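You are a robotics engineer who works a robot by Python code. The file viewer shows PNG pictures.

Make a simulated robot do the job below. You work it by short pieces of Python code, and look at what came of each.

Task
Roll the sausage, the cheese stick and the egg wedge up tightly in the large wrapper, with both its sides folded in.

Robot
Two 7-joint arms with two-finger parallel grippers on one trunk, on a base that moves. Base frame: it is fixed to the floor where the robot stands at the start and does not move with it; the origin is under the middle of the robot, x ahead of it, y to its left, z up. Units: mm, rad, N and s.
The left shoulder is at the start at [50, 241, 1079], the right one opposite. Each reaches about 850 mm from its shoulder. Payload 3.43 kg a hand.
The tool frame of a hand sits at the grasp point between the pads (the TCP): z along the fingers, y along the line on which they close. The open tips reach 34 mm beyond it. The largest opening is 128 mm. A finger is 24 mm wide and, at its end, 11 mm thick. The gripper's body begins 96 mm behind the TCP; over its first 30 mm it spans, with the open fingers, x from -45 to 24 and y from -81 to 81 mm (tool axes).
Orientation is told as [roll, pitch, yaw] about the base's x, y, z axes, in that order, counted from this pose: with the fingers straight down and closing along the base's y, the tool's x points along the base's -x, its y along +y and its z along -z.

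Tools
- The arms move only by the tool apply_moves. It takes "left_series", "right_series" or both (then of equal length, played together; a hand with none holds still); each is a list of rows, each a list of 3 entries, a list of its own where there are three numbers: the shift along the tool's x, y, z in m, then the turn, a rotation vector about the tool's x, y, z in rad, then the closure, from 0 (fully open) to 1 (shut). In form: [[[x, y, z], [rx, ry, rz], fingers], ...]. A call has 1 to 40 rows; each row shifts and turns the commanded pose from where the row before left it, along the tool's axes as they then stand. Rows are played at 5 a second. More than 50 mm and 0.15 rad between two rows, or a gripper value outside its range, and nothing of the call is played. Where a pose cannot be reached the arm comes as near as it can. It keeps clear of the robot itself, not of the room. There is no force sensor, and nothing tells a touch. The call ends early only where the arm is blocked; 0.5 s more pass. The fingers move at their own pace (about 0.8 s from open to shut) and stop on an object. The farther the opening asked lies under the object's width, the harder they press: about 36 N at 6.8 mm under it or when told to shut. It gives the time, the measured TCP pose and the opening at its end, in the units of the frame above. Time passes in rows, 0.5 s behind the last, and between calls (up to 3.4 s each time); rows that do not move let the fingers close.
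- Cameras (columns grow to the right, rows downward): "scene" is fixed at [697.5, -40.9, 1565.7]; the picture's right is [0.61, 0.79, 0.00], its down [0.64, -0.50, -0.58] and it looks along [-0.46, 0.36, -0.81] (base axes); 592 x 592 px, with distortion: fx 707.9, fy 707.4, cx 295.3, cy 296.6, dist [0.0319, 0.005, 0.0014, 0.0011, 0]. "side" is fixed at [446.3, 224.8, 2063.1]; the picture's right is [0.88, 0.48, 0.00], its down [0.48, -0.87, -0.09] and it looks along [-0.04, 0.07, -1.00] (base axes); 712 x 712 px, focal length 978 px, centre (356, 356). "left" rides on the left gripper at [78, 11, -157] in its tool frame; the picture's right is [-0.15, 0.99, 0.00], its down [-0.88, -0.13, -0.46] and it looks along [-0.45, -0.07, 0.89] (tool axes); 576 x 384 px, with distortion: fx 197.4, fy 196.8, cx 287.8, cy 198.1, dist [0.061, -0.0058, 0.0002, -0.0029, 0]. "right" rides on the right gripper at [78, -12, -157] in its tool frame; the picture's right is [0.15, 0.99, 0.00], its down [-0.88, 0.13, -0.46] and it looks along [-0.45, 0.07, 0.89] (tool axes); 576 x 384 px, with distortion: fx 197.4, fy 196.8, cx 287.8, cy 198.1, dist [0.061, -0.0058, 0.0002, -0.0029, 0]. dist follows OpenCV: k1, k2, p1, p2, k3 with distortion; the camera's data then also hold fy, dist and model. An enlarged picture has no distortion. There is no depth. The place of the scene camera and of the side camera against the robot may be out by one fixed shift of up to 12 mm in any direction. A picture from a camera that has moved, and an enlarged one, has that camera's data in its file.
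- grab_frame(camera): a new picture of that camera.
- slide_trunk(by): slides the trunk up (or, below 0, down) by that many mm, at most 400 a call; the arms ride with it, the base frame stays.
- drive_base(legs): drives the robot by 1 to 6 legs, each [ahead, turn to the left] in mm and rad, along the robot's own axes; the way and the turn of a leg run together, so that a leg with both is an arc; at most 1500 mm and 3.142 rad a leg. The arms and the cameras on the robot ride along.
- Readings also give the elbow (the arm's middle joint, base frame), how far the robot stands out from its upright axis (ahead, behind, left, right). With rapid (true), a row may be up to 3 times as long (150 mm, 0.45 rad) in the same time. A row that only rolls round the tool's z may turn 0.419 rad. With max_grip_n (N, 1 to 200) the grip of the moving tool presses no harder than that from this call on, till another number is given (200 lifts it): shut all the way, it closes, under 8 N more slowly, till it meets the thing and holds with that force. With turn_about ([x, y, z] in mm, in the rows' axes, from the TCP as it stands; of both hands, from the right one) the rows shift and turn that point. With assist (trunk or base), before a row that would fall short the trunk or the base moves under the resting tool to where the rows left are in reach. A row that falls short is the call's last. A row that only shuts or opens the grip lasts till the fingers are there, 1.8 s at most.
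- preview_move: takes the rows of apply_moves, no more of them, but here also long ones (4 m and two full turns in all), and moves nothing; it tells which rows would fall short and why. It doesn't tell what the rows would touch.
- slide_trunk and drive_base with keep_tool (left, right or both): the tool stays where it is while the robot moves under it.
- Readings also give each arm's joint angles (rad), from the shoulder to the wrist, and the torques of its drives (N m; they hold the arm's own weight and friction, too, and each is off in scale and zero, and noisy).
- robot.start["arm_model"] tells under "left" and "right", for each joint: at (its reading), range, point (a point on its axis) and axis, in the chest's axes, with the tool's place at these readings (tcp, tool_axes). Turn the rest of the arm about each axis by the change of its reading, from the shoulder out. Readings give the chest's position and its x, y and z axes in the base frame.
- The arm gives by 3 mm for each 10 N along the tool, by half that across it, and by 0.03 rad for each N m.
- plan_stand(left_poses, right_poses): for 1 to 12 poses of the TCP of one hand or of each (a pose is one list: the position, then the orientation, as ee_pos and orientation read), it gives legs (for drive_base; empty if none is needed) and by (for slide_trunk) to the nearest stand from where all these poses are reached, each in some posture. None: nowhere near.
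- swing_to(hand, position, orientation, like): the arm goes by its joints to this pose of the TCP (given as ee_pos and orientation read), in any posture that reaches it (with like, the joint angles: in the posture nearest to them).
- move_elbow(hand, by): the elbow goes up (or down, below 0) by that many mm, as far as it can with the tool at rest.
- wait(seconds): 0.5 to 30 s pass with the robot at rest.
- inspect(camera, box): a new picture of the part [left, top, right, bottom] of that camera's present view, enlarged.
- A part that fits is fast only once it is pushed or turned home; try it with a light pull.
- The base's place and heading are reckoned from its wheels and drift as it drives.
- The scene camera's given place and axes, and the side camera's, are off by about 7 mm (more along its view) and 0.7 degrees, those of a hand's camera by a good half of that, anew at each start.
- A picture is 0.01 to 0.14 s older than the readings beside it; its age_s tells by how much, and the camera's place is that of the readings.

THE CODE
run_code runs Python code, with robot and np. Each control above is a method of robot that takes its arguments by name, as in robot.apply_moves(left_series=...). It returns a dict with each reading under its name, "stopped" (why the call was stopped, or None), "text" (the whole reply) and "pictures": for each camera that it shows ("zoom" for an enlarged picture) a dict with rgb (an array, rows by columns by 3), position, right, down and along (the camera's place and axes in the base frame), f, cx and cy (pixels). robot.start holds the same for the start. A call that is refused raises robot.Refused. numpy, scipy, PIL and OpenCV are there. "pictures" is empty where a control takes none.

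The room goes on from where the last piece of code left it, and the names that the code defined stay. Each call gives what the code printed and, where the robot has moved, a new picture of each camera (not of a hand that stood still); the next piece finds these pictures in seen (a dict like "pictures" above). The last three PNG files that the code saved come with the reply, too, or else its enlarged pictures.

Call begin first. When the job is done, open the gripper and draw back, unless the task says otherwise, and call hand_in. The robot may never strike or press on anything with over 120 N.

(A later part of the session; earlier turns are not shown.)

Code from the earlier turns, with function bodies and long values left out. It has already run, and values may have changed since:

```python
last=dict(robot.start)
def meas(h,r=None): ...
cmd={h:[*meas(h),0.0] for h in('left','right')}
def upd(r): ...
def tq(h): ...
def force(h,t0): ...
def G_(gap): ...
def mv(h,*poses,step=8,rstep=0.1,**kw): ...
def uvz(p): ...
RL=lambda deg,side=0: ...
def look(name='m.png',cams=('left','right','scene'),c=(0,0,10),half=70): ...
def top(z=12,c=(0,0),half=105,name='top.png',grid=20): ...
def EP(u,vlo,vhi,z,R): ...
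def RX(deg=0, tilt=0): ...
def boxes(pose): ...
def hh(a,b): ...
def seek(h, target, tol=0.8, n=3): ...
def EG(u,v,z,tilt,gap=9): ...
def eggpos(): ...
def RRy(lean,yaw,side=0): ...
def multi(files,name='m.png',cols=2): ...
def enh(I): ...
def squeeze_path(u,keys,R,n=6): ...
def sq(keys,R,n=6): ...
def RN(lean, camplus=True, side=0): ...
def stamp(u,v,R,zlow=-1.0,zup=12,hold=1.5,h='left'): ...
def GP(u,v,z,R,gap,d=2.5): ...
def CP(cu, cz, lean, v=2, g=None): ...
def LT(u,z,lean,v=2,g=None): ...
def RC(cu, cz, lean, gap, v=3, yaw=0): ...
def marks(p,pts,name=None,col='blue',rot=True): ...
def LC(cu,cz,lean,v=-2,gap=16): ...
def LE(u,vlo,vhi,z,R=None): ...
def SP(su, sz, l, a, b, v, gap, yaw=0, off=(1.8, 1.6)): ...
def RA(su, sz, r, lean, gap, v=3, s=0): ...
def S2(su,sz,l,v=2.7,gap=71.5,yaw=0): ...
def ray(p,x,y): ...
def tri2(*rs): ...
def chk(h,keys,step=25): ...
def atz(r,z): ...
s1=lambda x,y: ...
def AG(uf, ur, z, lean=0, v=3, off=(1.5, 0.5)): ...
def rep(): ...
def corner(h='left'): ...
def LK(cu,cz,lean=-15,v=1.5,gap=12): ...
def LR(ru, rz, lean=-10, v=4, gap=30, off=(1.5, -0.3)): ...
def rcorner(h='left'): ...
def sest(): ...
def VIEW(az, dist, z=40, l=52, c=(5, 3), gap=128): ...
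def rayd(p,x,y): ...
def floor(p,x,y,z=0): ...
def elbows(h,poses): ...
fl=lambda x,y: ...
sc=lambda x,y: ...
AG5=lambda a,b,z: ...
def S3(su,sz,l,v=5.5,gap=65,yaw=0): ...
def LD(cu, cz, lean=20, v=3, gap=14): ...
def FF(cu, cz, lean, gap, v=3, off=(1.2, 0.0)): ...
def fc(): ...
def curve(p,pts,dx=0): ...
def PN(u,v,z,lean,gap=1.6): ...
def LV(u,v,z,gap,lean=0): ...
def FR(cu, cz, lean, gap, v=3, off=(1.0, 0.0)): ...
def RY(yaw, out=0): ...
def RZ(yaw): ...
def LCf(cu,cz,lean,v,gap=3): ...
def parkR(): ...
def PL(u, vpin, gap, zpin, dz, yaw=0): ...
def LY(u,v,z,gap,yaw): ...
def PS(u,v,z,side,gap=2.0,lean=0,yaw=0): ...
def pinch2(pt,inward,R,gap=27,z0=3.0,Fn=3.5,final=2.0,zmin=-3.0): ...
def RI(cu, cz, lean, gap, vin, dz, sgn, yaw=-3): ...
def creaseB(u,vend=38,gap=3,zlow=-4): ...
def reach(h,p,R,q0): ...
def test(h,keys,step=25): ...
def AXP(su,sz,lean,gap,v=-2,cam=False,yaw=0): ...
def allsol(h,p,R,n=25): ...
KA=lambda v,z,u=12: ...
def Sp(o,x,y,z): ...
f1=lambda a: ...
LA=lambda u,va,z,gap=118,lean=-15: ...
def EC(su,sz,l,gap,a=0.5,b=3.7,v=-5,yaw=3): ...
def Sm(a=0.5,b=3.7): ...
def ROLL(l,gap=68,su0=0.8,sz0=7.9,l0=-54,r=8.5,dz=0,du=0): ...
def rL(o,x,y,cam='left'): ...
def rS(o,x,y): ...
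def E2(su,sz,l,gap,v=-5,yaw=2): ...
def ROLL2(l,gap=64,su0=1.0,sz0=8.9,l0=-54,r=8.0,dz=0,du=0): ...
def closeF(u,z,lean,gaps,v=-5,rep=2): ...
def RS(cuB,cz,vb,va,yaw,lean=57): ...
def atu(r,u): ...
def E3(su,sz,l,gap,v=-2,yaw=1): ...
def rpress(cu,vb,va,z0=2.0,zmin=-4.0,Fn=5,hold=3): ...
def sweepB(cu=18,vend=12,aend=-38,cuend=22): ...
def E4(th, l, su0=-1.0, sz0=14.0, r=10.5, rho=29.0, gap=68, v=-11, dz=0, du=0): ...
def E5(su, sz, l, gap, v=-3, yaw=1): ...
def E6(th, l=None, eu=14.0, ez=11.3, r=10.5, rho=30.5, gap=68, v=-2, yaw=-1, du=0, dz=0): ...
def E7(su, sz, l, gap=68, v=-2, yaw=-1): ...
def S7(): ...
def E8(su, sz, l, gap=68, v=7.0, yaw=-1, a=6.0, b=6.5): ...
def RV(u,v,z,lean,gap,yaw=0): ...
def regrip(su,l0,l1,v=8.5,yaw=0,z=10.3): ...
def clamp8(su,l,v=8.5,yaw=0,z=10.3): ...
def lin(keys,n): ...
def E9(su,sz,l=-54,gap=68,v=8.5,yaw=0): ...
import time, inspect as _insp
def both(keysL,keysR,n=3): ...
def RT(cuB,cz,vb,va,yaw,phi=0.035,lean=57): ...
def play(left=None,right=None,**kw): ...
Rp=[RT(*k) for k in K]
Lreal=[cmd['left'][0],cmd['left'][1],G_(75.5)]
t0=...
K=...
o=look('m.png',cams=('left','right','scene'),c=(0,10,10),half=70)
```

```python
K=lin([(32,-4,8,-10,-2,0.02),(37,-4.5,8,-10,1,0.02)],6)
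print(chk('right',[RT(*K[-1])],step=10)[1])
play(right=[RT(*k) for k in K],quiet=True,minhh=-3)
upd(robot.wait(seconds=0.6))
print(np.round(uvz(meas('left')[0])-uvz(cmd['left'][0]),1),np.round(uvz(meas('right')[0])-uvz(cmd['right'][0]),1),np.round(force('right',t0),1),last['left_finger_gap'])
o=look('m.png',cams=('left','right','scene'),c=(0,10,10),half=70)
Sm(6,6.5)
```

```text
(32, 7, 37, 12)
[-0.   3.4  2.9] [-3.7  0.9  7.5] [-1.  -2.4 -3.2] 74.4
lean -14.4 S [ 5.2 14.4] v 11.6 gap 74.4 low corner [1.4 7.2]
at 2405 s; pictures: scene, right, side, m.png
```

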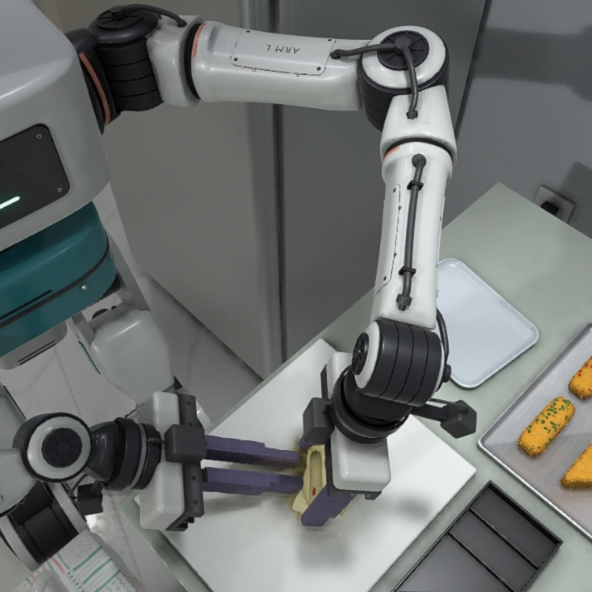

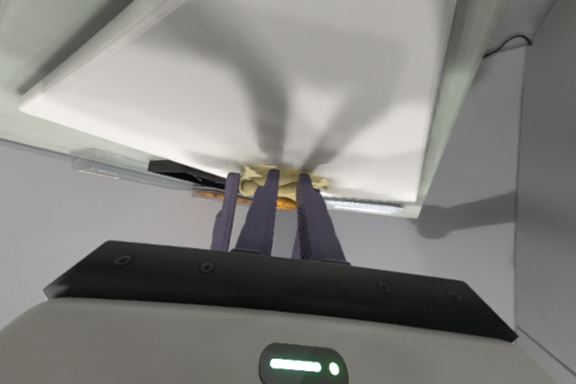

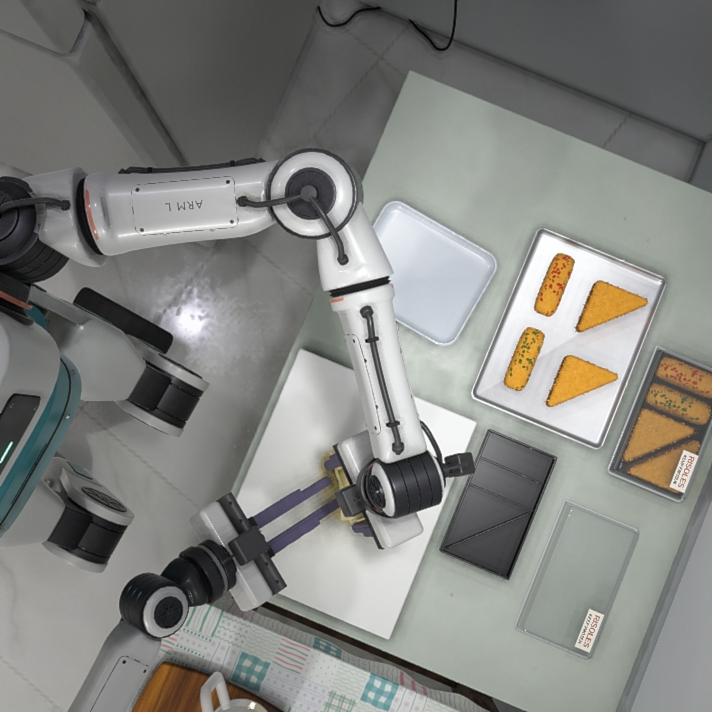

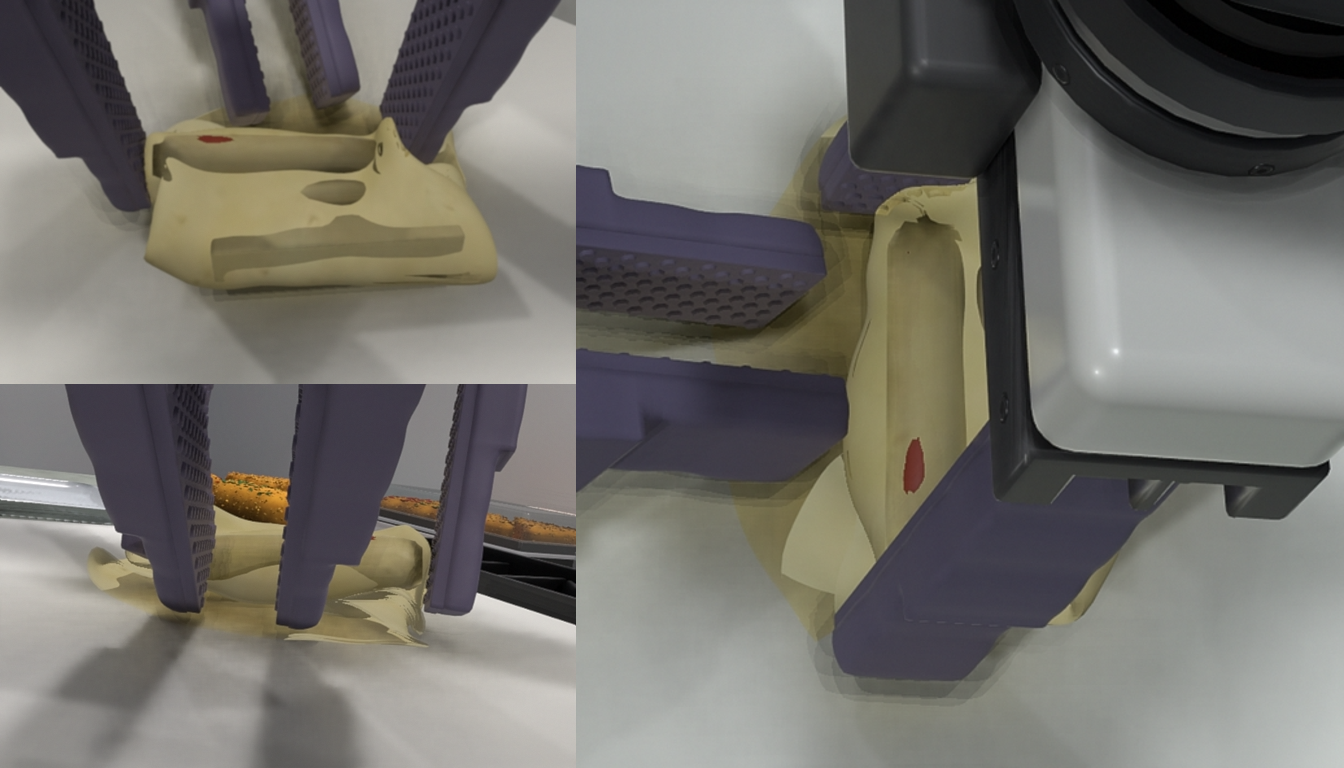

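```python
K=lin([(37,-4.5,8,-10,1,0.02),(41.5,-4.5,8,-10,4.5,0.02)],6)
c=chk('right',[RT(*K[-1])],step=10)[1];print(c)
if min(c[0],c[2])>=15:
    play(right=[RT(*k) for k in K],quiet=True,minhh=-3)
    upd(robot.wait(seconds=0.6))
    print(np.round(uvz(meas('left')[0])-uvz(cmd['left'][0]),1),np.round(uvz(meas('right')[0])-uvz(cmd['right'][0]),1),np.round(force('right',t0),1),last['left_finger_gap'])
    o=look('m.png',cams=('left','right','scene'),c=(0,10,10),half=70)
    Sm(6,6.5)
```

```text
(24, 12, 24, 12)
[0.1 3.3 3. ] [-4.4 -0.5  6.6] [-1.9 -2.5 -4.6] 74.4
lean -14.4 S [ 5.4 14.5] v 11.5 gap 74.4 low corner [1.5 7.3]
at 2407 s; pictures: scene, right, side, m.png
```

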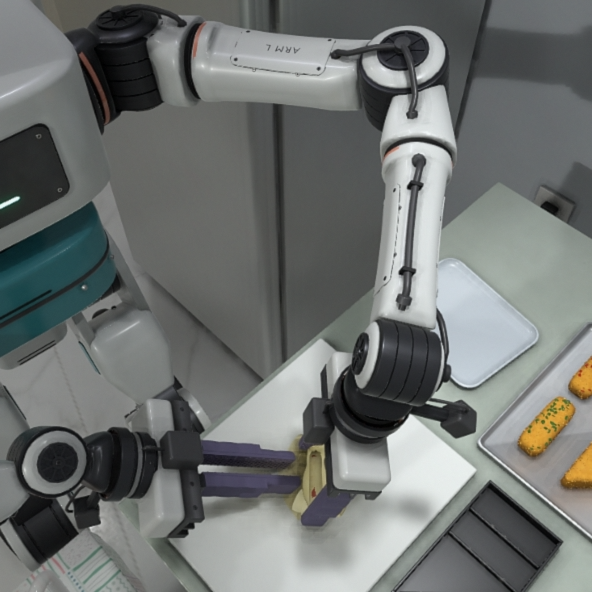

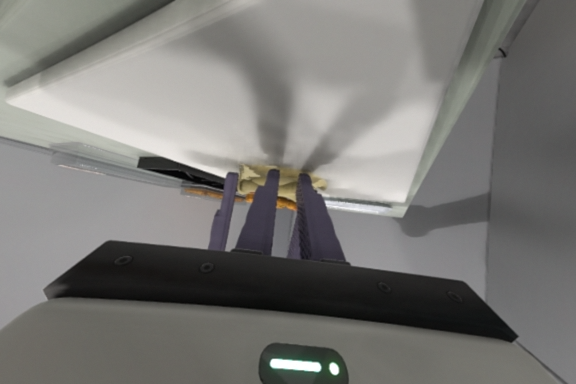

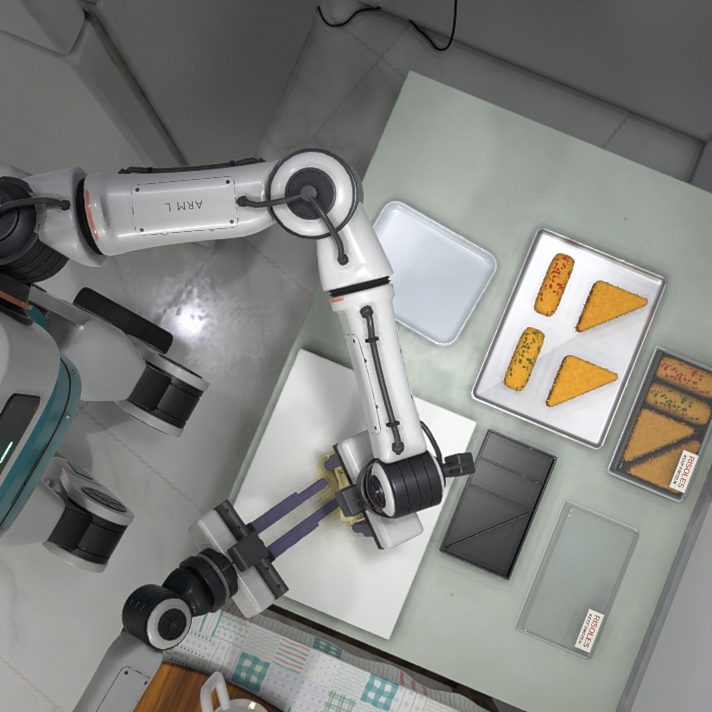

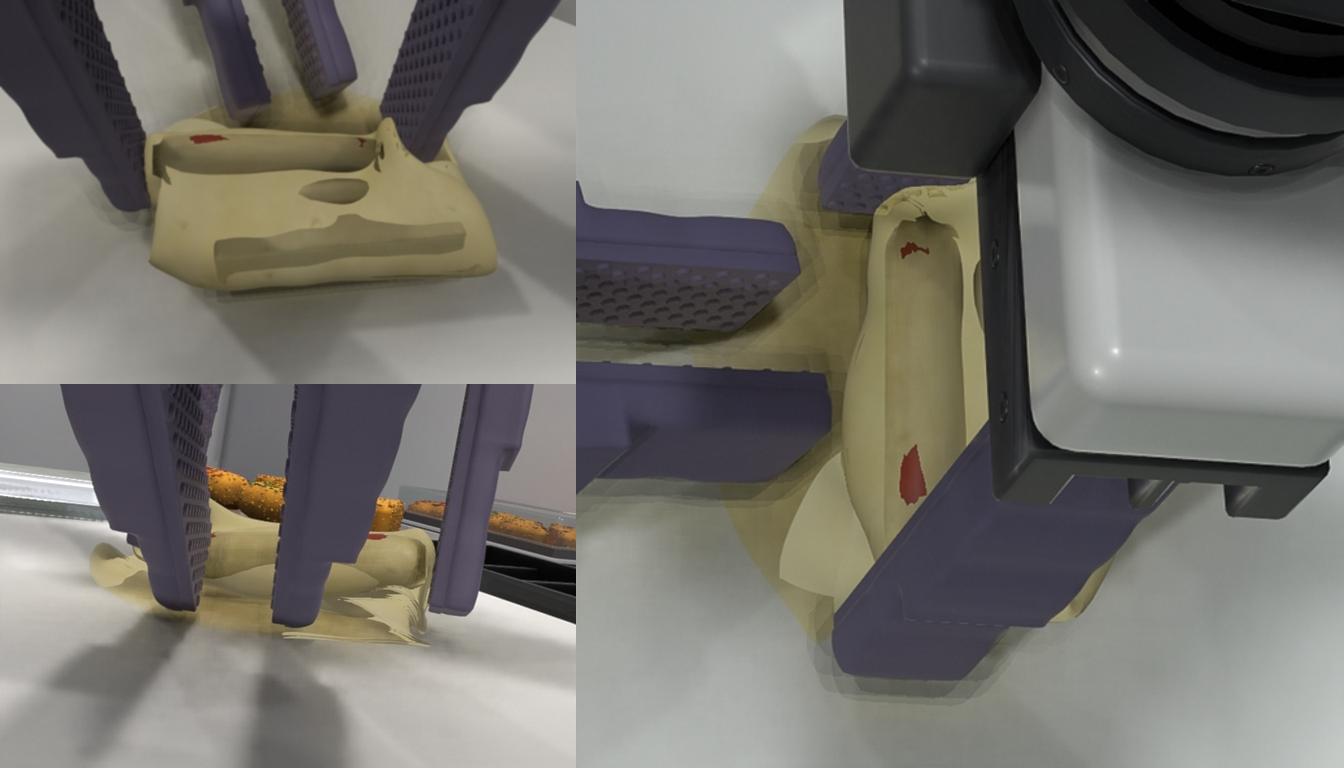

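```python
for (x,y,z) in ((152,262,7),(220,289,6),(350,279,6),(440,275,6),(492,272,6),(216,254,14),(340,240,14),(463,235,14),(335,191,18),(200,170,19),(300,172,19),(360,168,19),(200,133,21),(300,133,21),(360,137,21)):
    print((x,y),np.round(atz(rL(o,x,y,'left'),z),1))
for (x,y,z) in ((845,420,7),(870,260,9),(885,420,18),(963,420,20),(890,250,18),(963,260,20),(692,340,1),(730,510,1),(820,640,3),(835,117,6),(745,215,1),(780,585,5)):
    print('S',(x,y),np.round(atz(rS(o,x,y),z),1))
```

```text
(152, 262) [-10.4  53.6   7. ]
(220, 289) [-23.2  36.7   6. ]
(350, 279) [-30.1   1.3   6. ]
(440, 275) [-35.7 -22.9   6. ]
(492, 272) [-38.8 -36.9   6. ]
(216, 254) [-16.9  35.7  14. ]
(340, 240) [-22.1   1.8  14. ]
(463, 235) [-29.9 -31.   14. ]
(335, 191) [-8.9 -1.1 18. ]
(200, 170) [ 8.5 34.6 19. ]
(300, 172) [-0.4  6.7 19. ]
(360, 168) [ -4.  -10.4  19. ]
(200, 133) [20.7 32.  21. ]
(300, 133) [12.   2.9 21. ]
(360, 137) [  5.4 -13.8  21. ]
S (845, 420) [21.6 11.7  7. ]
S (870, 260) [ 12.4 -17.2   9. ]
S (885, 420) [15.2 16.9 18. ]
S (963, 420) [ 1.5 19.7 20. ]
S (890, 250) [  9.2 -14.9  18. ]
S (963, 260) [ -3.5 -10.2  20. ]
S (692, 340) [46.9 -9.8  1. ]
S (730, 510) [44.3 23.1  1. ]
S (820, 640) [31.8 49.5  3. ]
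S (835, 117) [ 14.4 -47.9   6. ]
S (745, 215) [ 33.8 -32.9   1. ]
S (780, 585) [37.5 39.4  5. ]
at 2407 s; pictures: none, as the robot has not moved
```

```python
K=lin([(6,12.5,-15,-7),(6.5,9.0,-11,-7)],4)
Lp=[E8(k[0],k[1],k[2],68,9,k[3]) for k in K]
print([round(float(hh(E8(k[0],k[1],k[2],75,9,k[3]),cmd['right'])),1) for k in K], [round(float(hh(E8(6.5,z,l,84,9,-7),cmd['right'])),1) for z,l in ((9,-11),(20,-11),(30,-14),(36,-20))])
play(left=Lp,quiet=True,minhh=-3)
upd(robot.wait(seconds=0.5)); Sm(6,6.5)
for g in (78,81,84):
    mv('left',E8(6.5,9,-11,g,9,-7),quiet=True); upd(robot.wait(seconds=0.6))
print(last['left_finger_gap'])
o=look('m.png',cams=('left','right','scene'),c=(0,10,10),half=70)
```

```text
[14.7, 13.7, 11.5, 9.3] [9.3, 9.3, 21.4, 26.9]
lean -10.6 S [ 4.8 12.7] v 10.3 gap 74.4 low corner [0.5 5.8]
84.4
at 2413 s; pictures: scene, left, side, m.png
```

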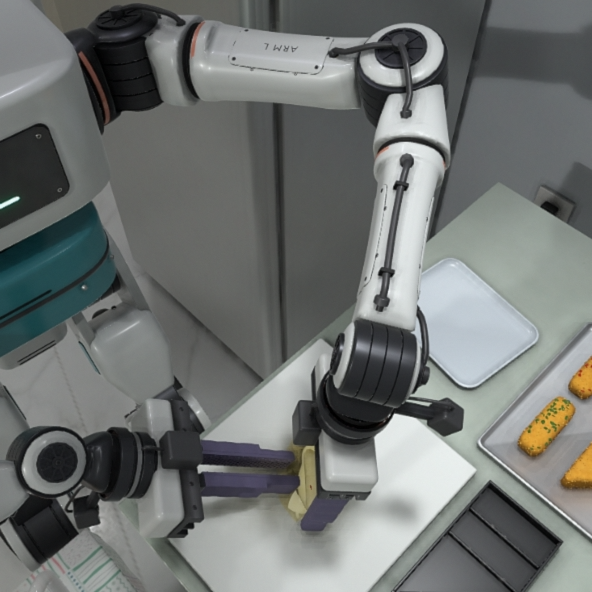

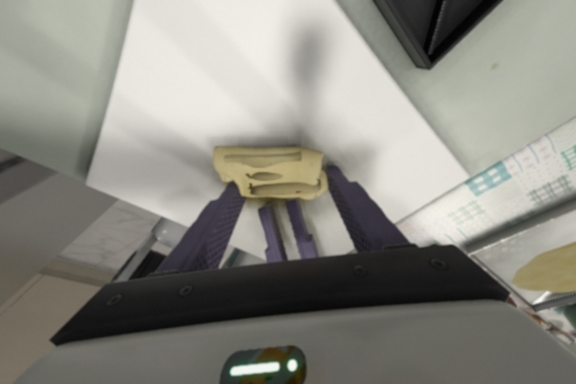

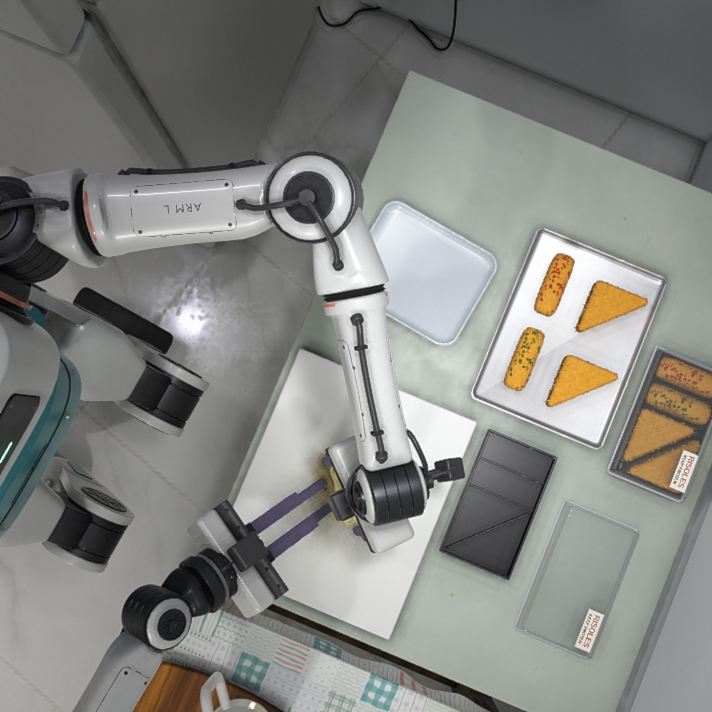

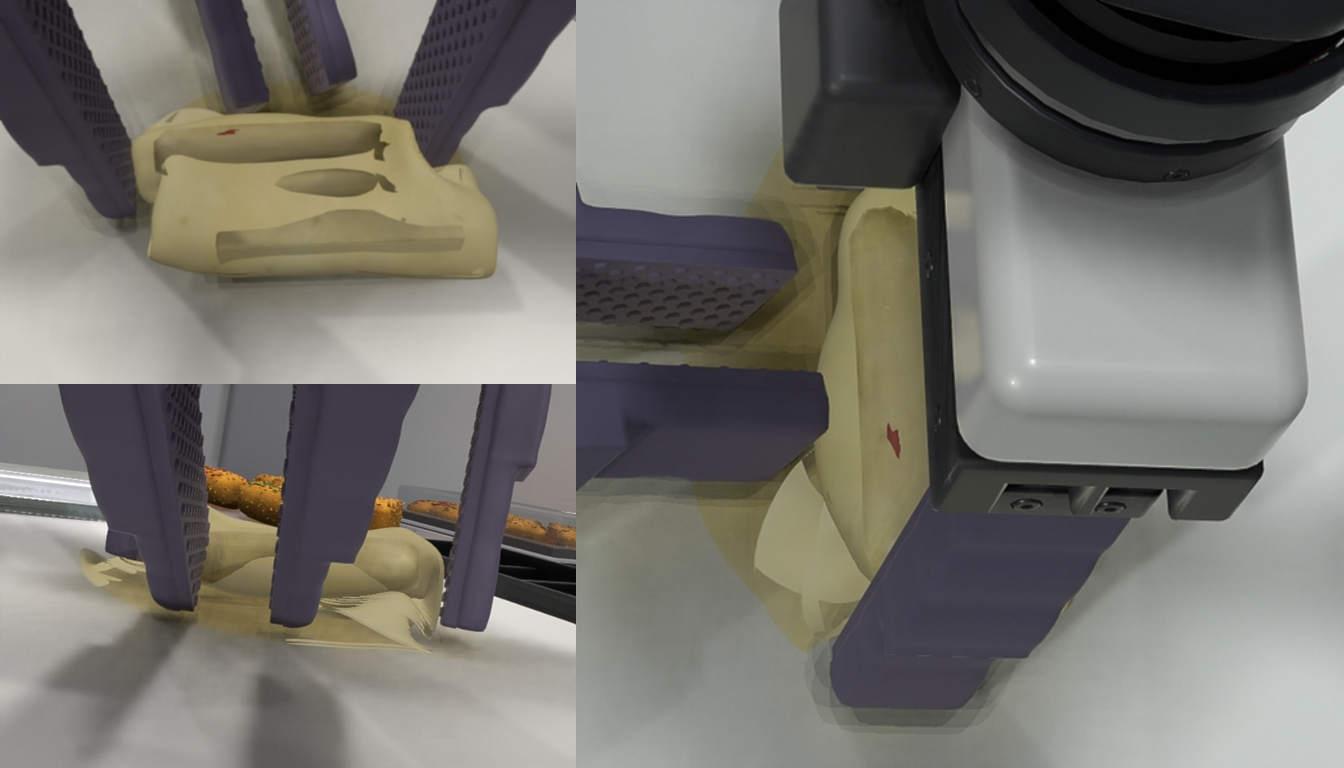

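```python
mv('left',E8(6.5,20,-11,85,9,-7),step=2,quiet=True)
mv('left',E8(6.5,34,-14,88,9,-7),step=4,quiet=True)
ps,c=chk('left',[E8(4,36,-30,94,9,-8),E8(4,32,-54,98,9,-9)],step=6); print(c)
play(left=ps,quiet=True)
o=look('m.png',cams=('left','right','scene'),c=(5,10,10),half=70)
top(z=12,c=(5,5),half=80,name='top.png',grid=20)
```

```text
(299, 28, 216, 50)
at 2418 s; pictures: scene, left, side, m.png, top.png
```

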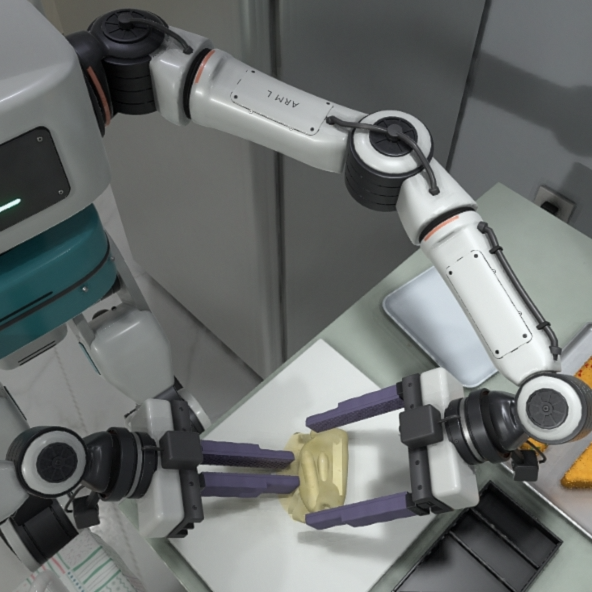

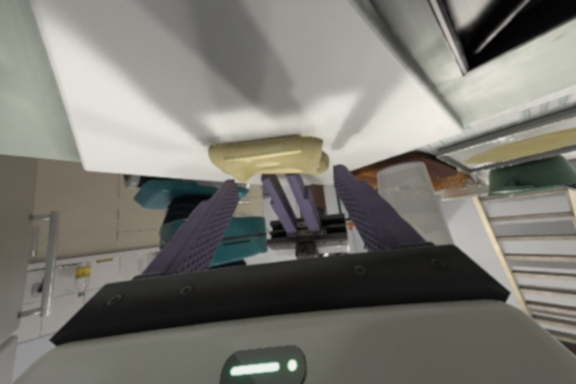

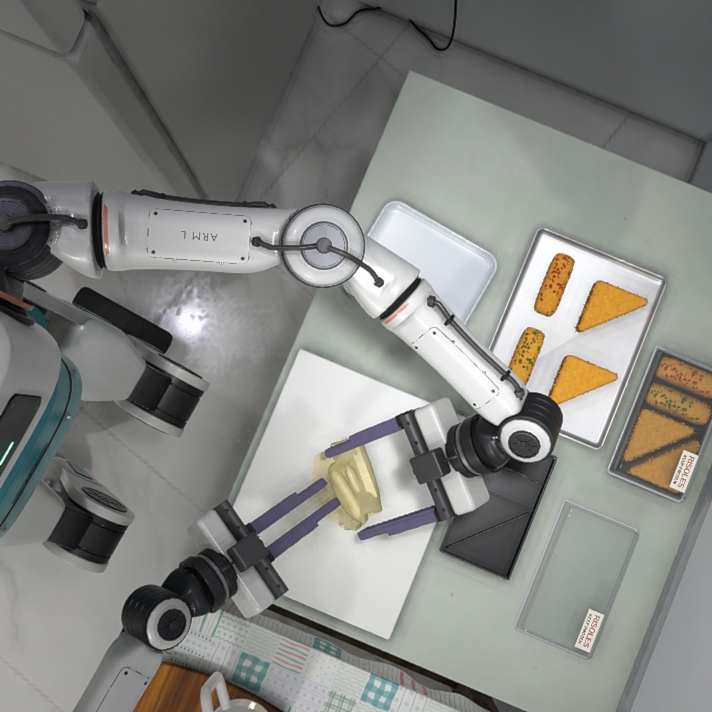

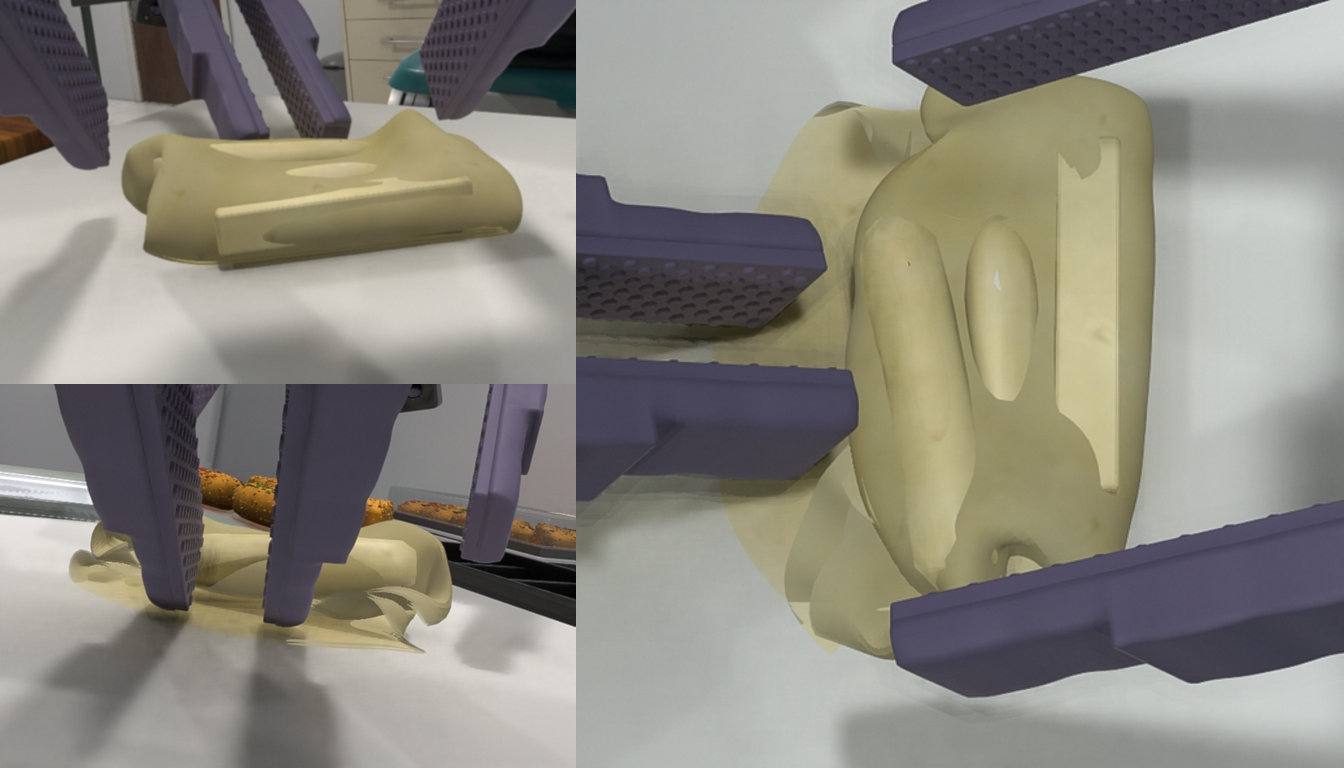

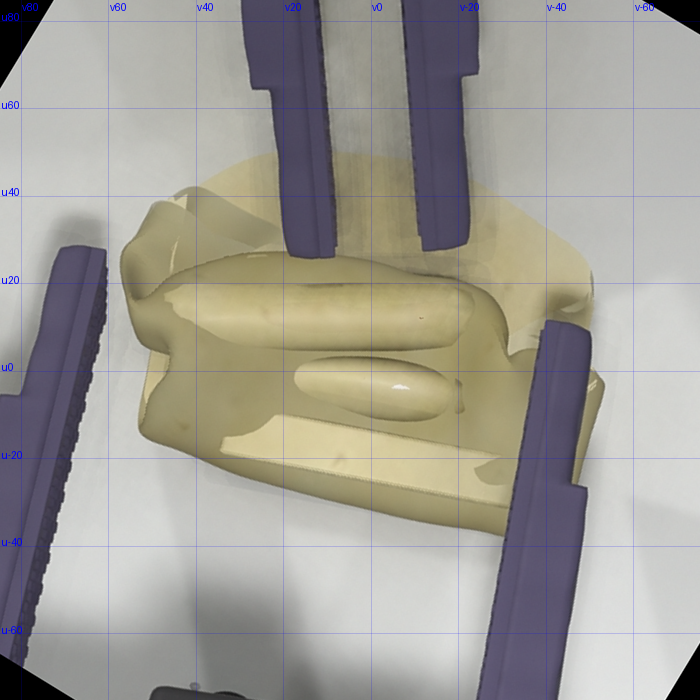

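```python
def RP(su,s,al=15,gap=29,v=12,yaw=0,sz=11.5,R=9.0,dz=0):
    a=np.radians(al); y=np.radians(yaw)
    d=R*np.sin(a)+s*np.cos(a)
    return RC(su+d*np.cos(y), sz+R*np.cos(a)-s*np.sin(a)+dz, al, gap, v+d*np.sin(y), yaw)
for al in (15,25,35,45):
    p=RP(4,3,al,29,12,-10)
    ps,c=chk('right',[p],step=15)
    Rm=p[1]; tipc=p[0]+Rm[:,2]*34
    print(al,c,'hh',round(float(hh(E8(4,10,-54,75,9,-10),p)),1),'tip',np.round(uvz(tipc),1),np.round(uvz(tipc+12*Rm[:,0]),1),np.round(uvz(tipc-12*Rm[:,0]),1))
print(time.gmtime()[3:5])
```

```text
15 (25, 0, 30, 33) hh 0.0 tip [-2.4 11.1 22.5] [ 9.   9.1 19.4] [-13.9  13.1  25.6]
25 (25, 9, 30, 31) hh 10.8 tip [-0.5 10.9 23.5] [10.3  9.  18.4] [-11.2  12.8  28.5]
35 (26, 14, 33, 32) hh 10.7 tip [ 1.7 10.7 24. ] [11.4  9.  17.2] [-8.  12.4 30.9]
45 (27, 14, 34, 28) hh 10.4 tip [ 3.9 10.5 24.2] [12.2  9.1 15.7] [-4.5 12.  32.7]
(7, 30)
at 2418 s; pictures: none, as the robot has not moved
```

```python
mv('left',E8(12.5,22,-54,92,8.5,0),step=4,quiet=True)
mv('left',E8(12.5,10.3,-54,92,8.5,0),step=2,quiet=True)
Sm(6,6.5)
for g in (86,80,75,68):
    mv('left',E8(12.5,10.3,-54,g,8.5,0),quiet=True); upd(robot.wait(seconds=0.8))
upd(robot.wait(seconds=0.6)); Sm(6,6.5)
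o=look('m.png',cams=('left','right','scene'),c=(5,10,10),half=70)
top(z=12,c=(5,5),half=80,name='top.png',grid=20)
```

```text
lean -53.6 S [10.4 10. ] v 11.7 gap 92.8 low corner [12.  2.]
lean -53.6 S [ 9.9 10.5] v 11.4 gap 74.7 low corner [11.5  2.5]
at 2429 s; pictures: scene, left, side, m.png, top.png
```

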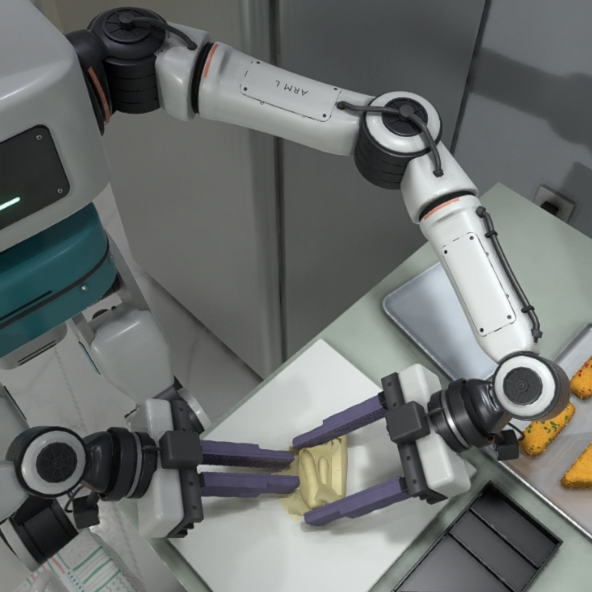

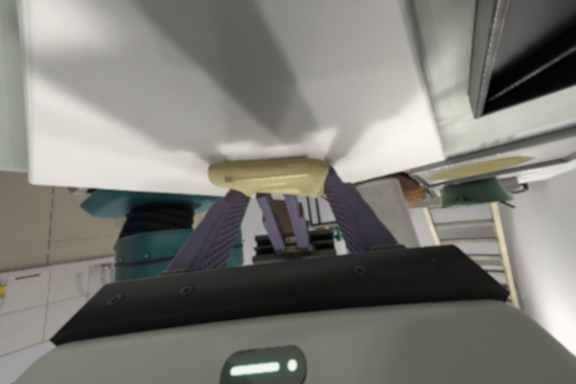

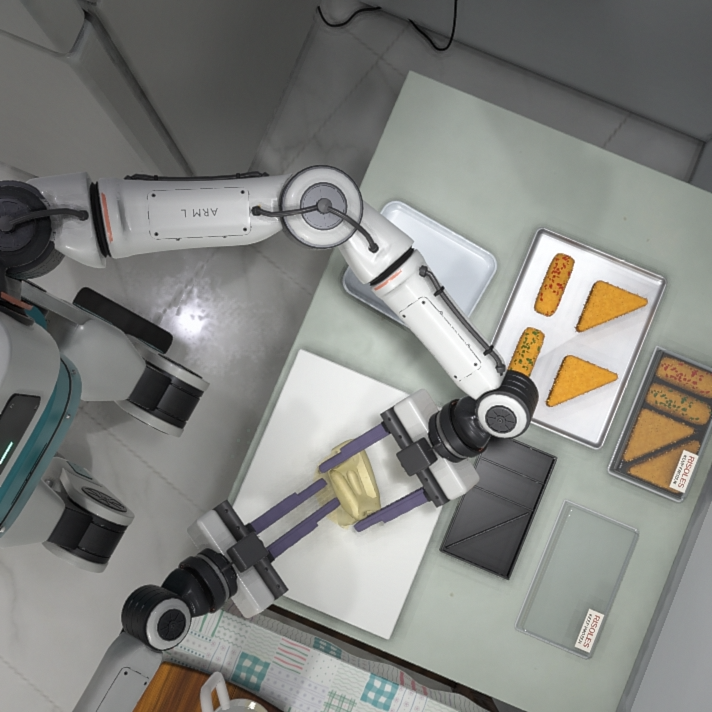

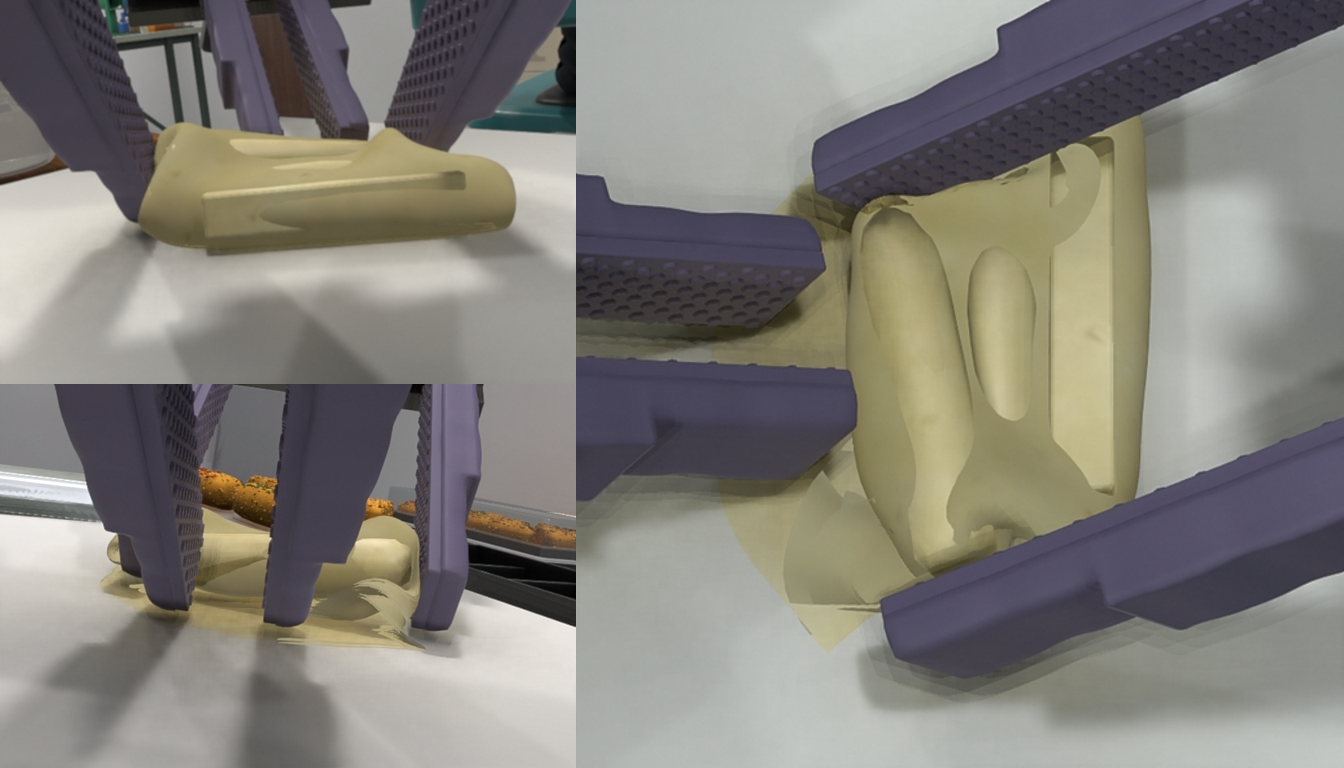

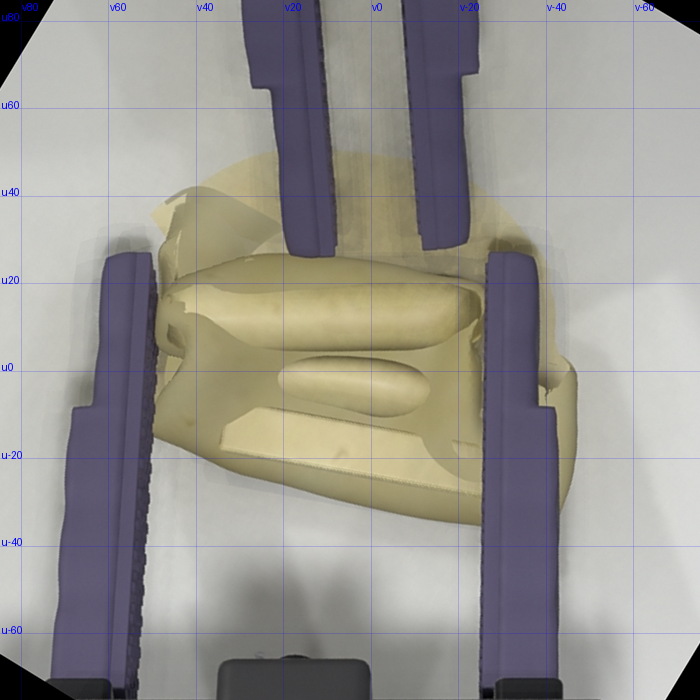

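```python
K=lin([(12.5,10.3,-54,0,8.5),(12.5,13,-54,0,8.5)],2)+lin([(12.5,13,-54,0,8.5),(5.5,12.5,-50,-10,9)],10)
Lp=[E8(k[0],k[1],k[2],68,k[4],k[3]) for k in K]
print(chk('left',[Lp[-1]],step=10)[1])
play(left=Lp,quiet=True,minhh=-3)
upd(robot.wait(seconds=0.6))
print(np.round(uvz(meas('left')[0])-uvz(cmd['left'][0]),1),np.round(uvz(meas('right')[0])-uvz(cmd['right'][0]),1),np.round(force('right',t0),1),last['left_finger_gap'])
Sm(6,6.5)
o=look('m.png',cams=('left','right','scene'),c=(5,10,10),half=70)
top(z=12,c=(5,5),half=80,name='top.png',grid=20)
```

```text
(381, 12, 243, 37)
[0.1 2.9 2.8] [-3.7 -0.6  6.2] [-0.4 -0.8 -5.1] 74.7
lean -47.9 S [ 4.8 14.4] v 10.6 gap 74.7 low corner [5.5 6.3]
at 2432 s; pictures: scene, left, side, m.png, top.png
```

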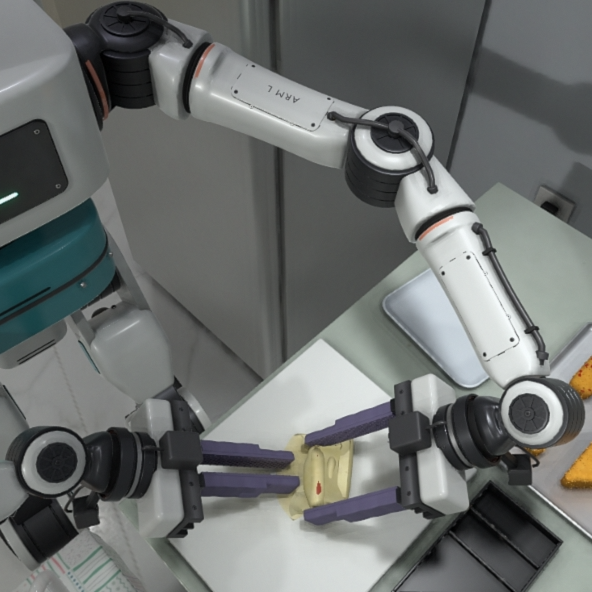

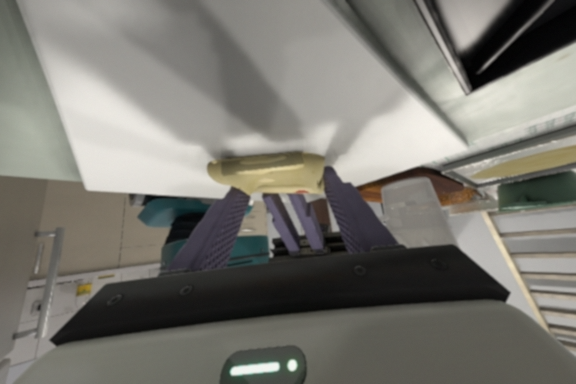

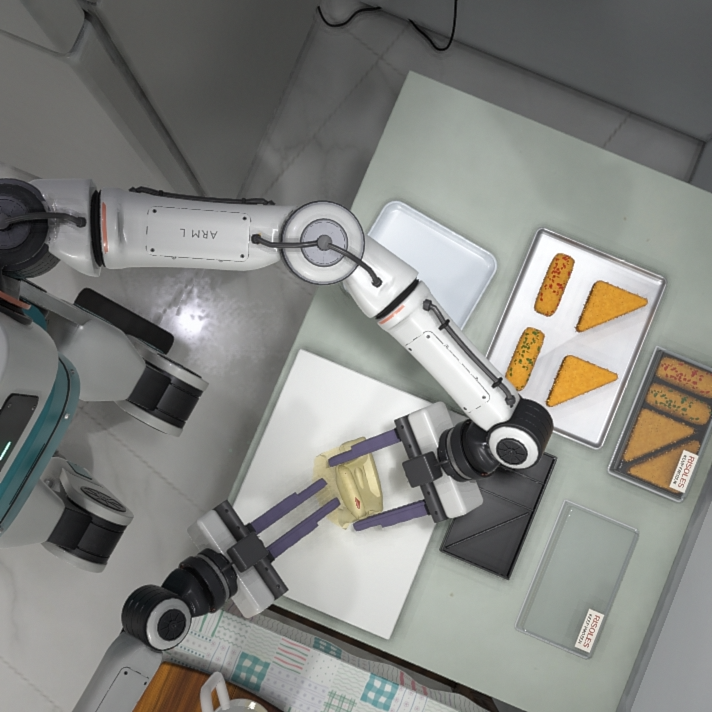

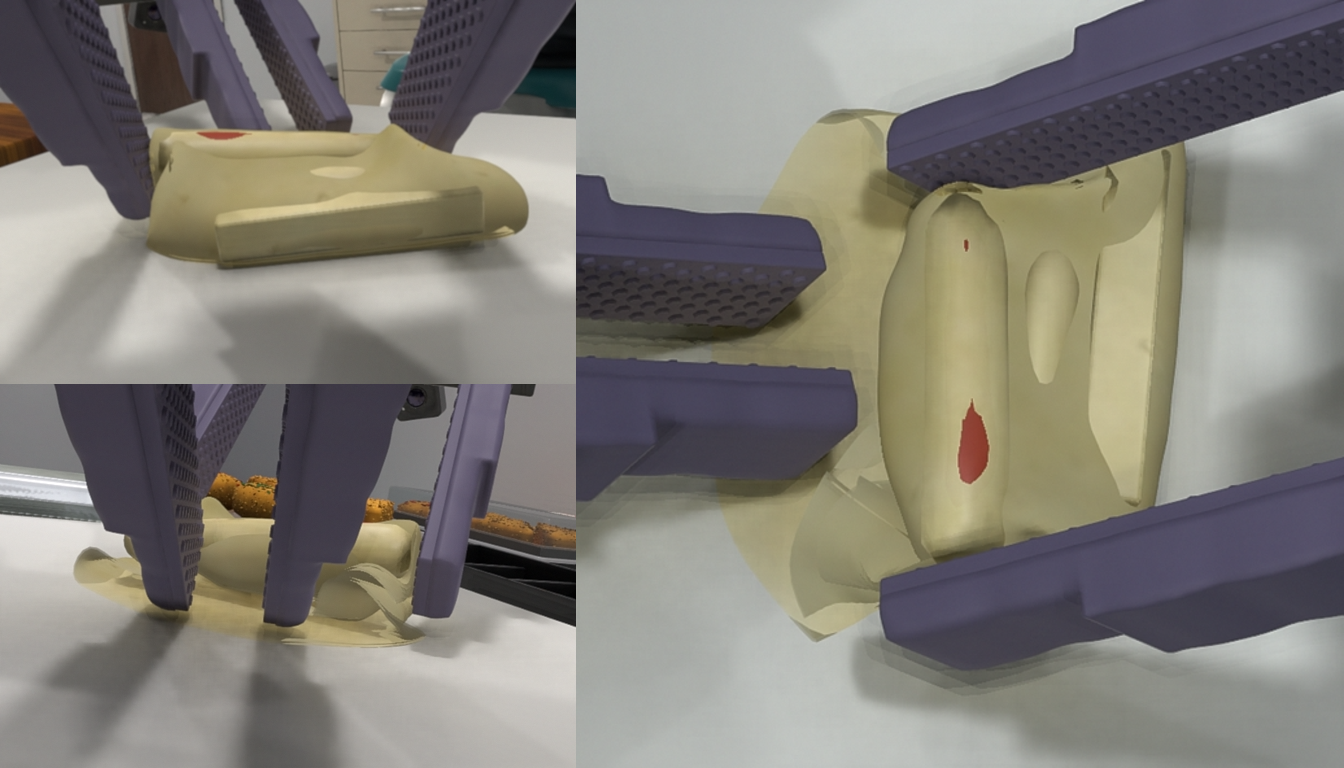

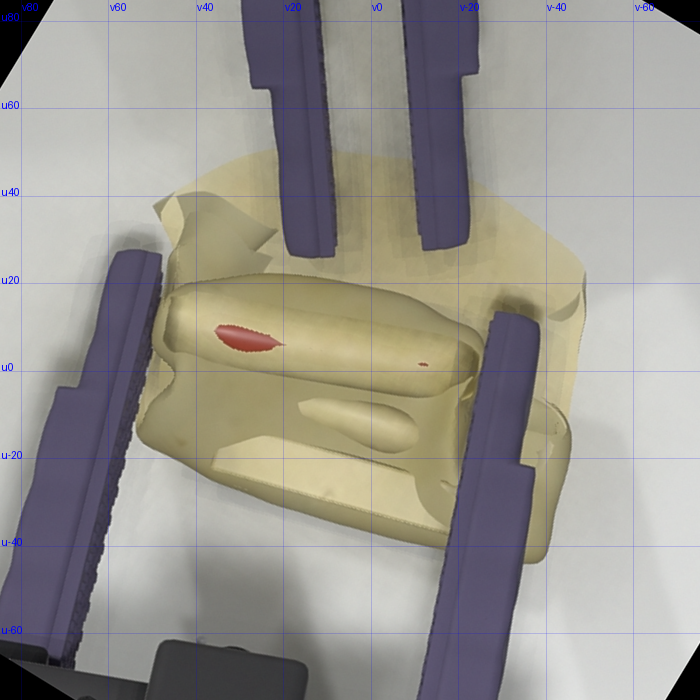

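```python
K=lin([(5.5,12.5,-50,-10,9),(5.0,9.5,-47,-10,9),(2,9,-36,-10,9.5)],10)
Lp=[E8(k[0],k[1],k[2],68,k[4],k[3]) for k in K]
play(left=Lp,quiet=True,minhh=-3)
upd(robot.wait(seconds=0.6))
print(np.round(uvz(meas('left')[0])-uvz(cmd['left'][0]),1),np.round(uvz(meas('right')[0])-uvz(cmd['right'][0]),1),np.round(force('right',t0),1),last['left_finger_gap'])
Sm(6,6.5)
o=look('m.png',cams=('left','right','scene'),c=(0,10,10),half=70)
top(z=12,c=(5,5),half=80,name='top.png',grid=20)
```

```text
[-0.9  2.9  4.5] [-4.  -0.5  6.2] [-0.2 -0.6 -5.2] 74.7
lean -34.8 S [ 0.4 12.6] v 11.0 gap 74.7 low corner [-0.7  4.6]
at 2435 s; pictures: scene, left, side, m.png, top.png
```

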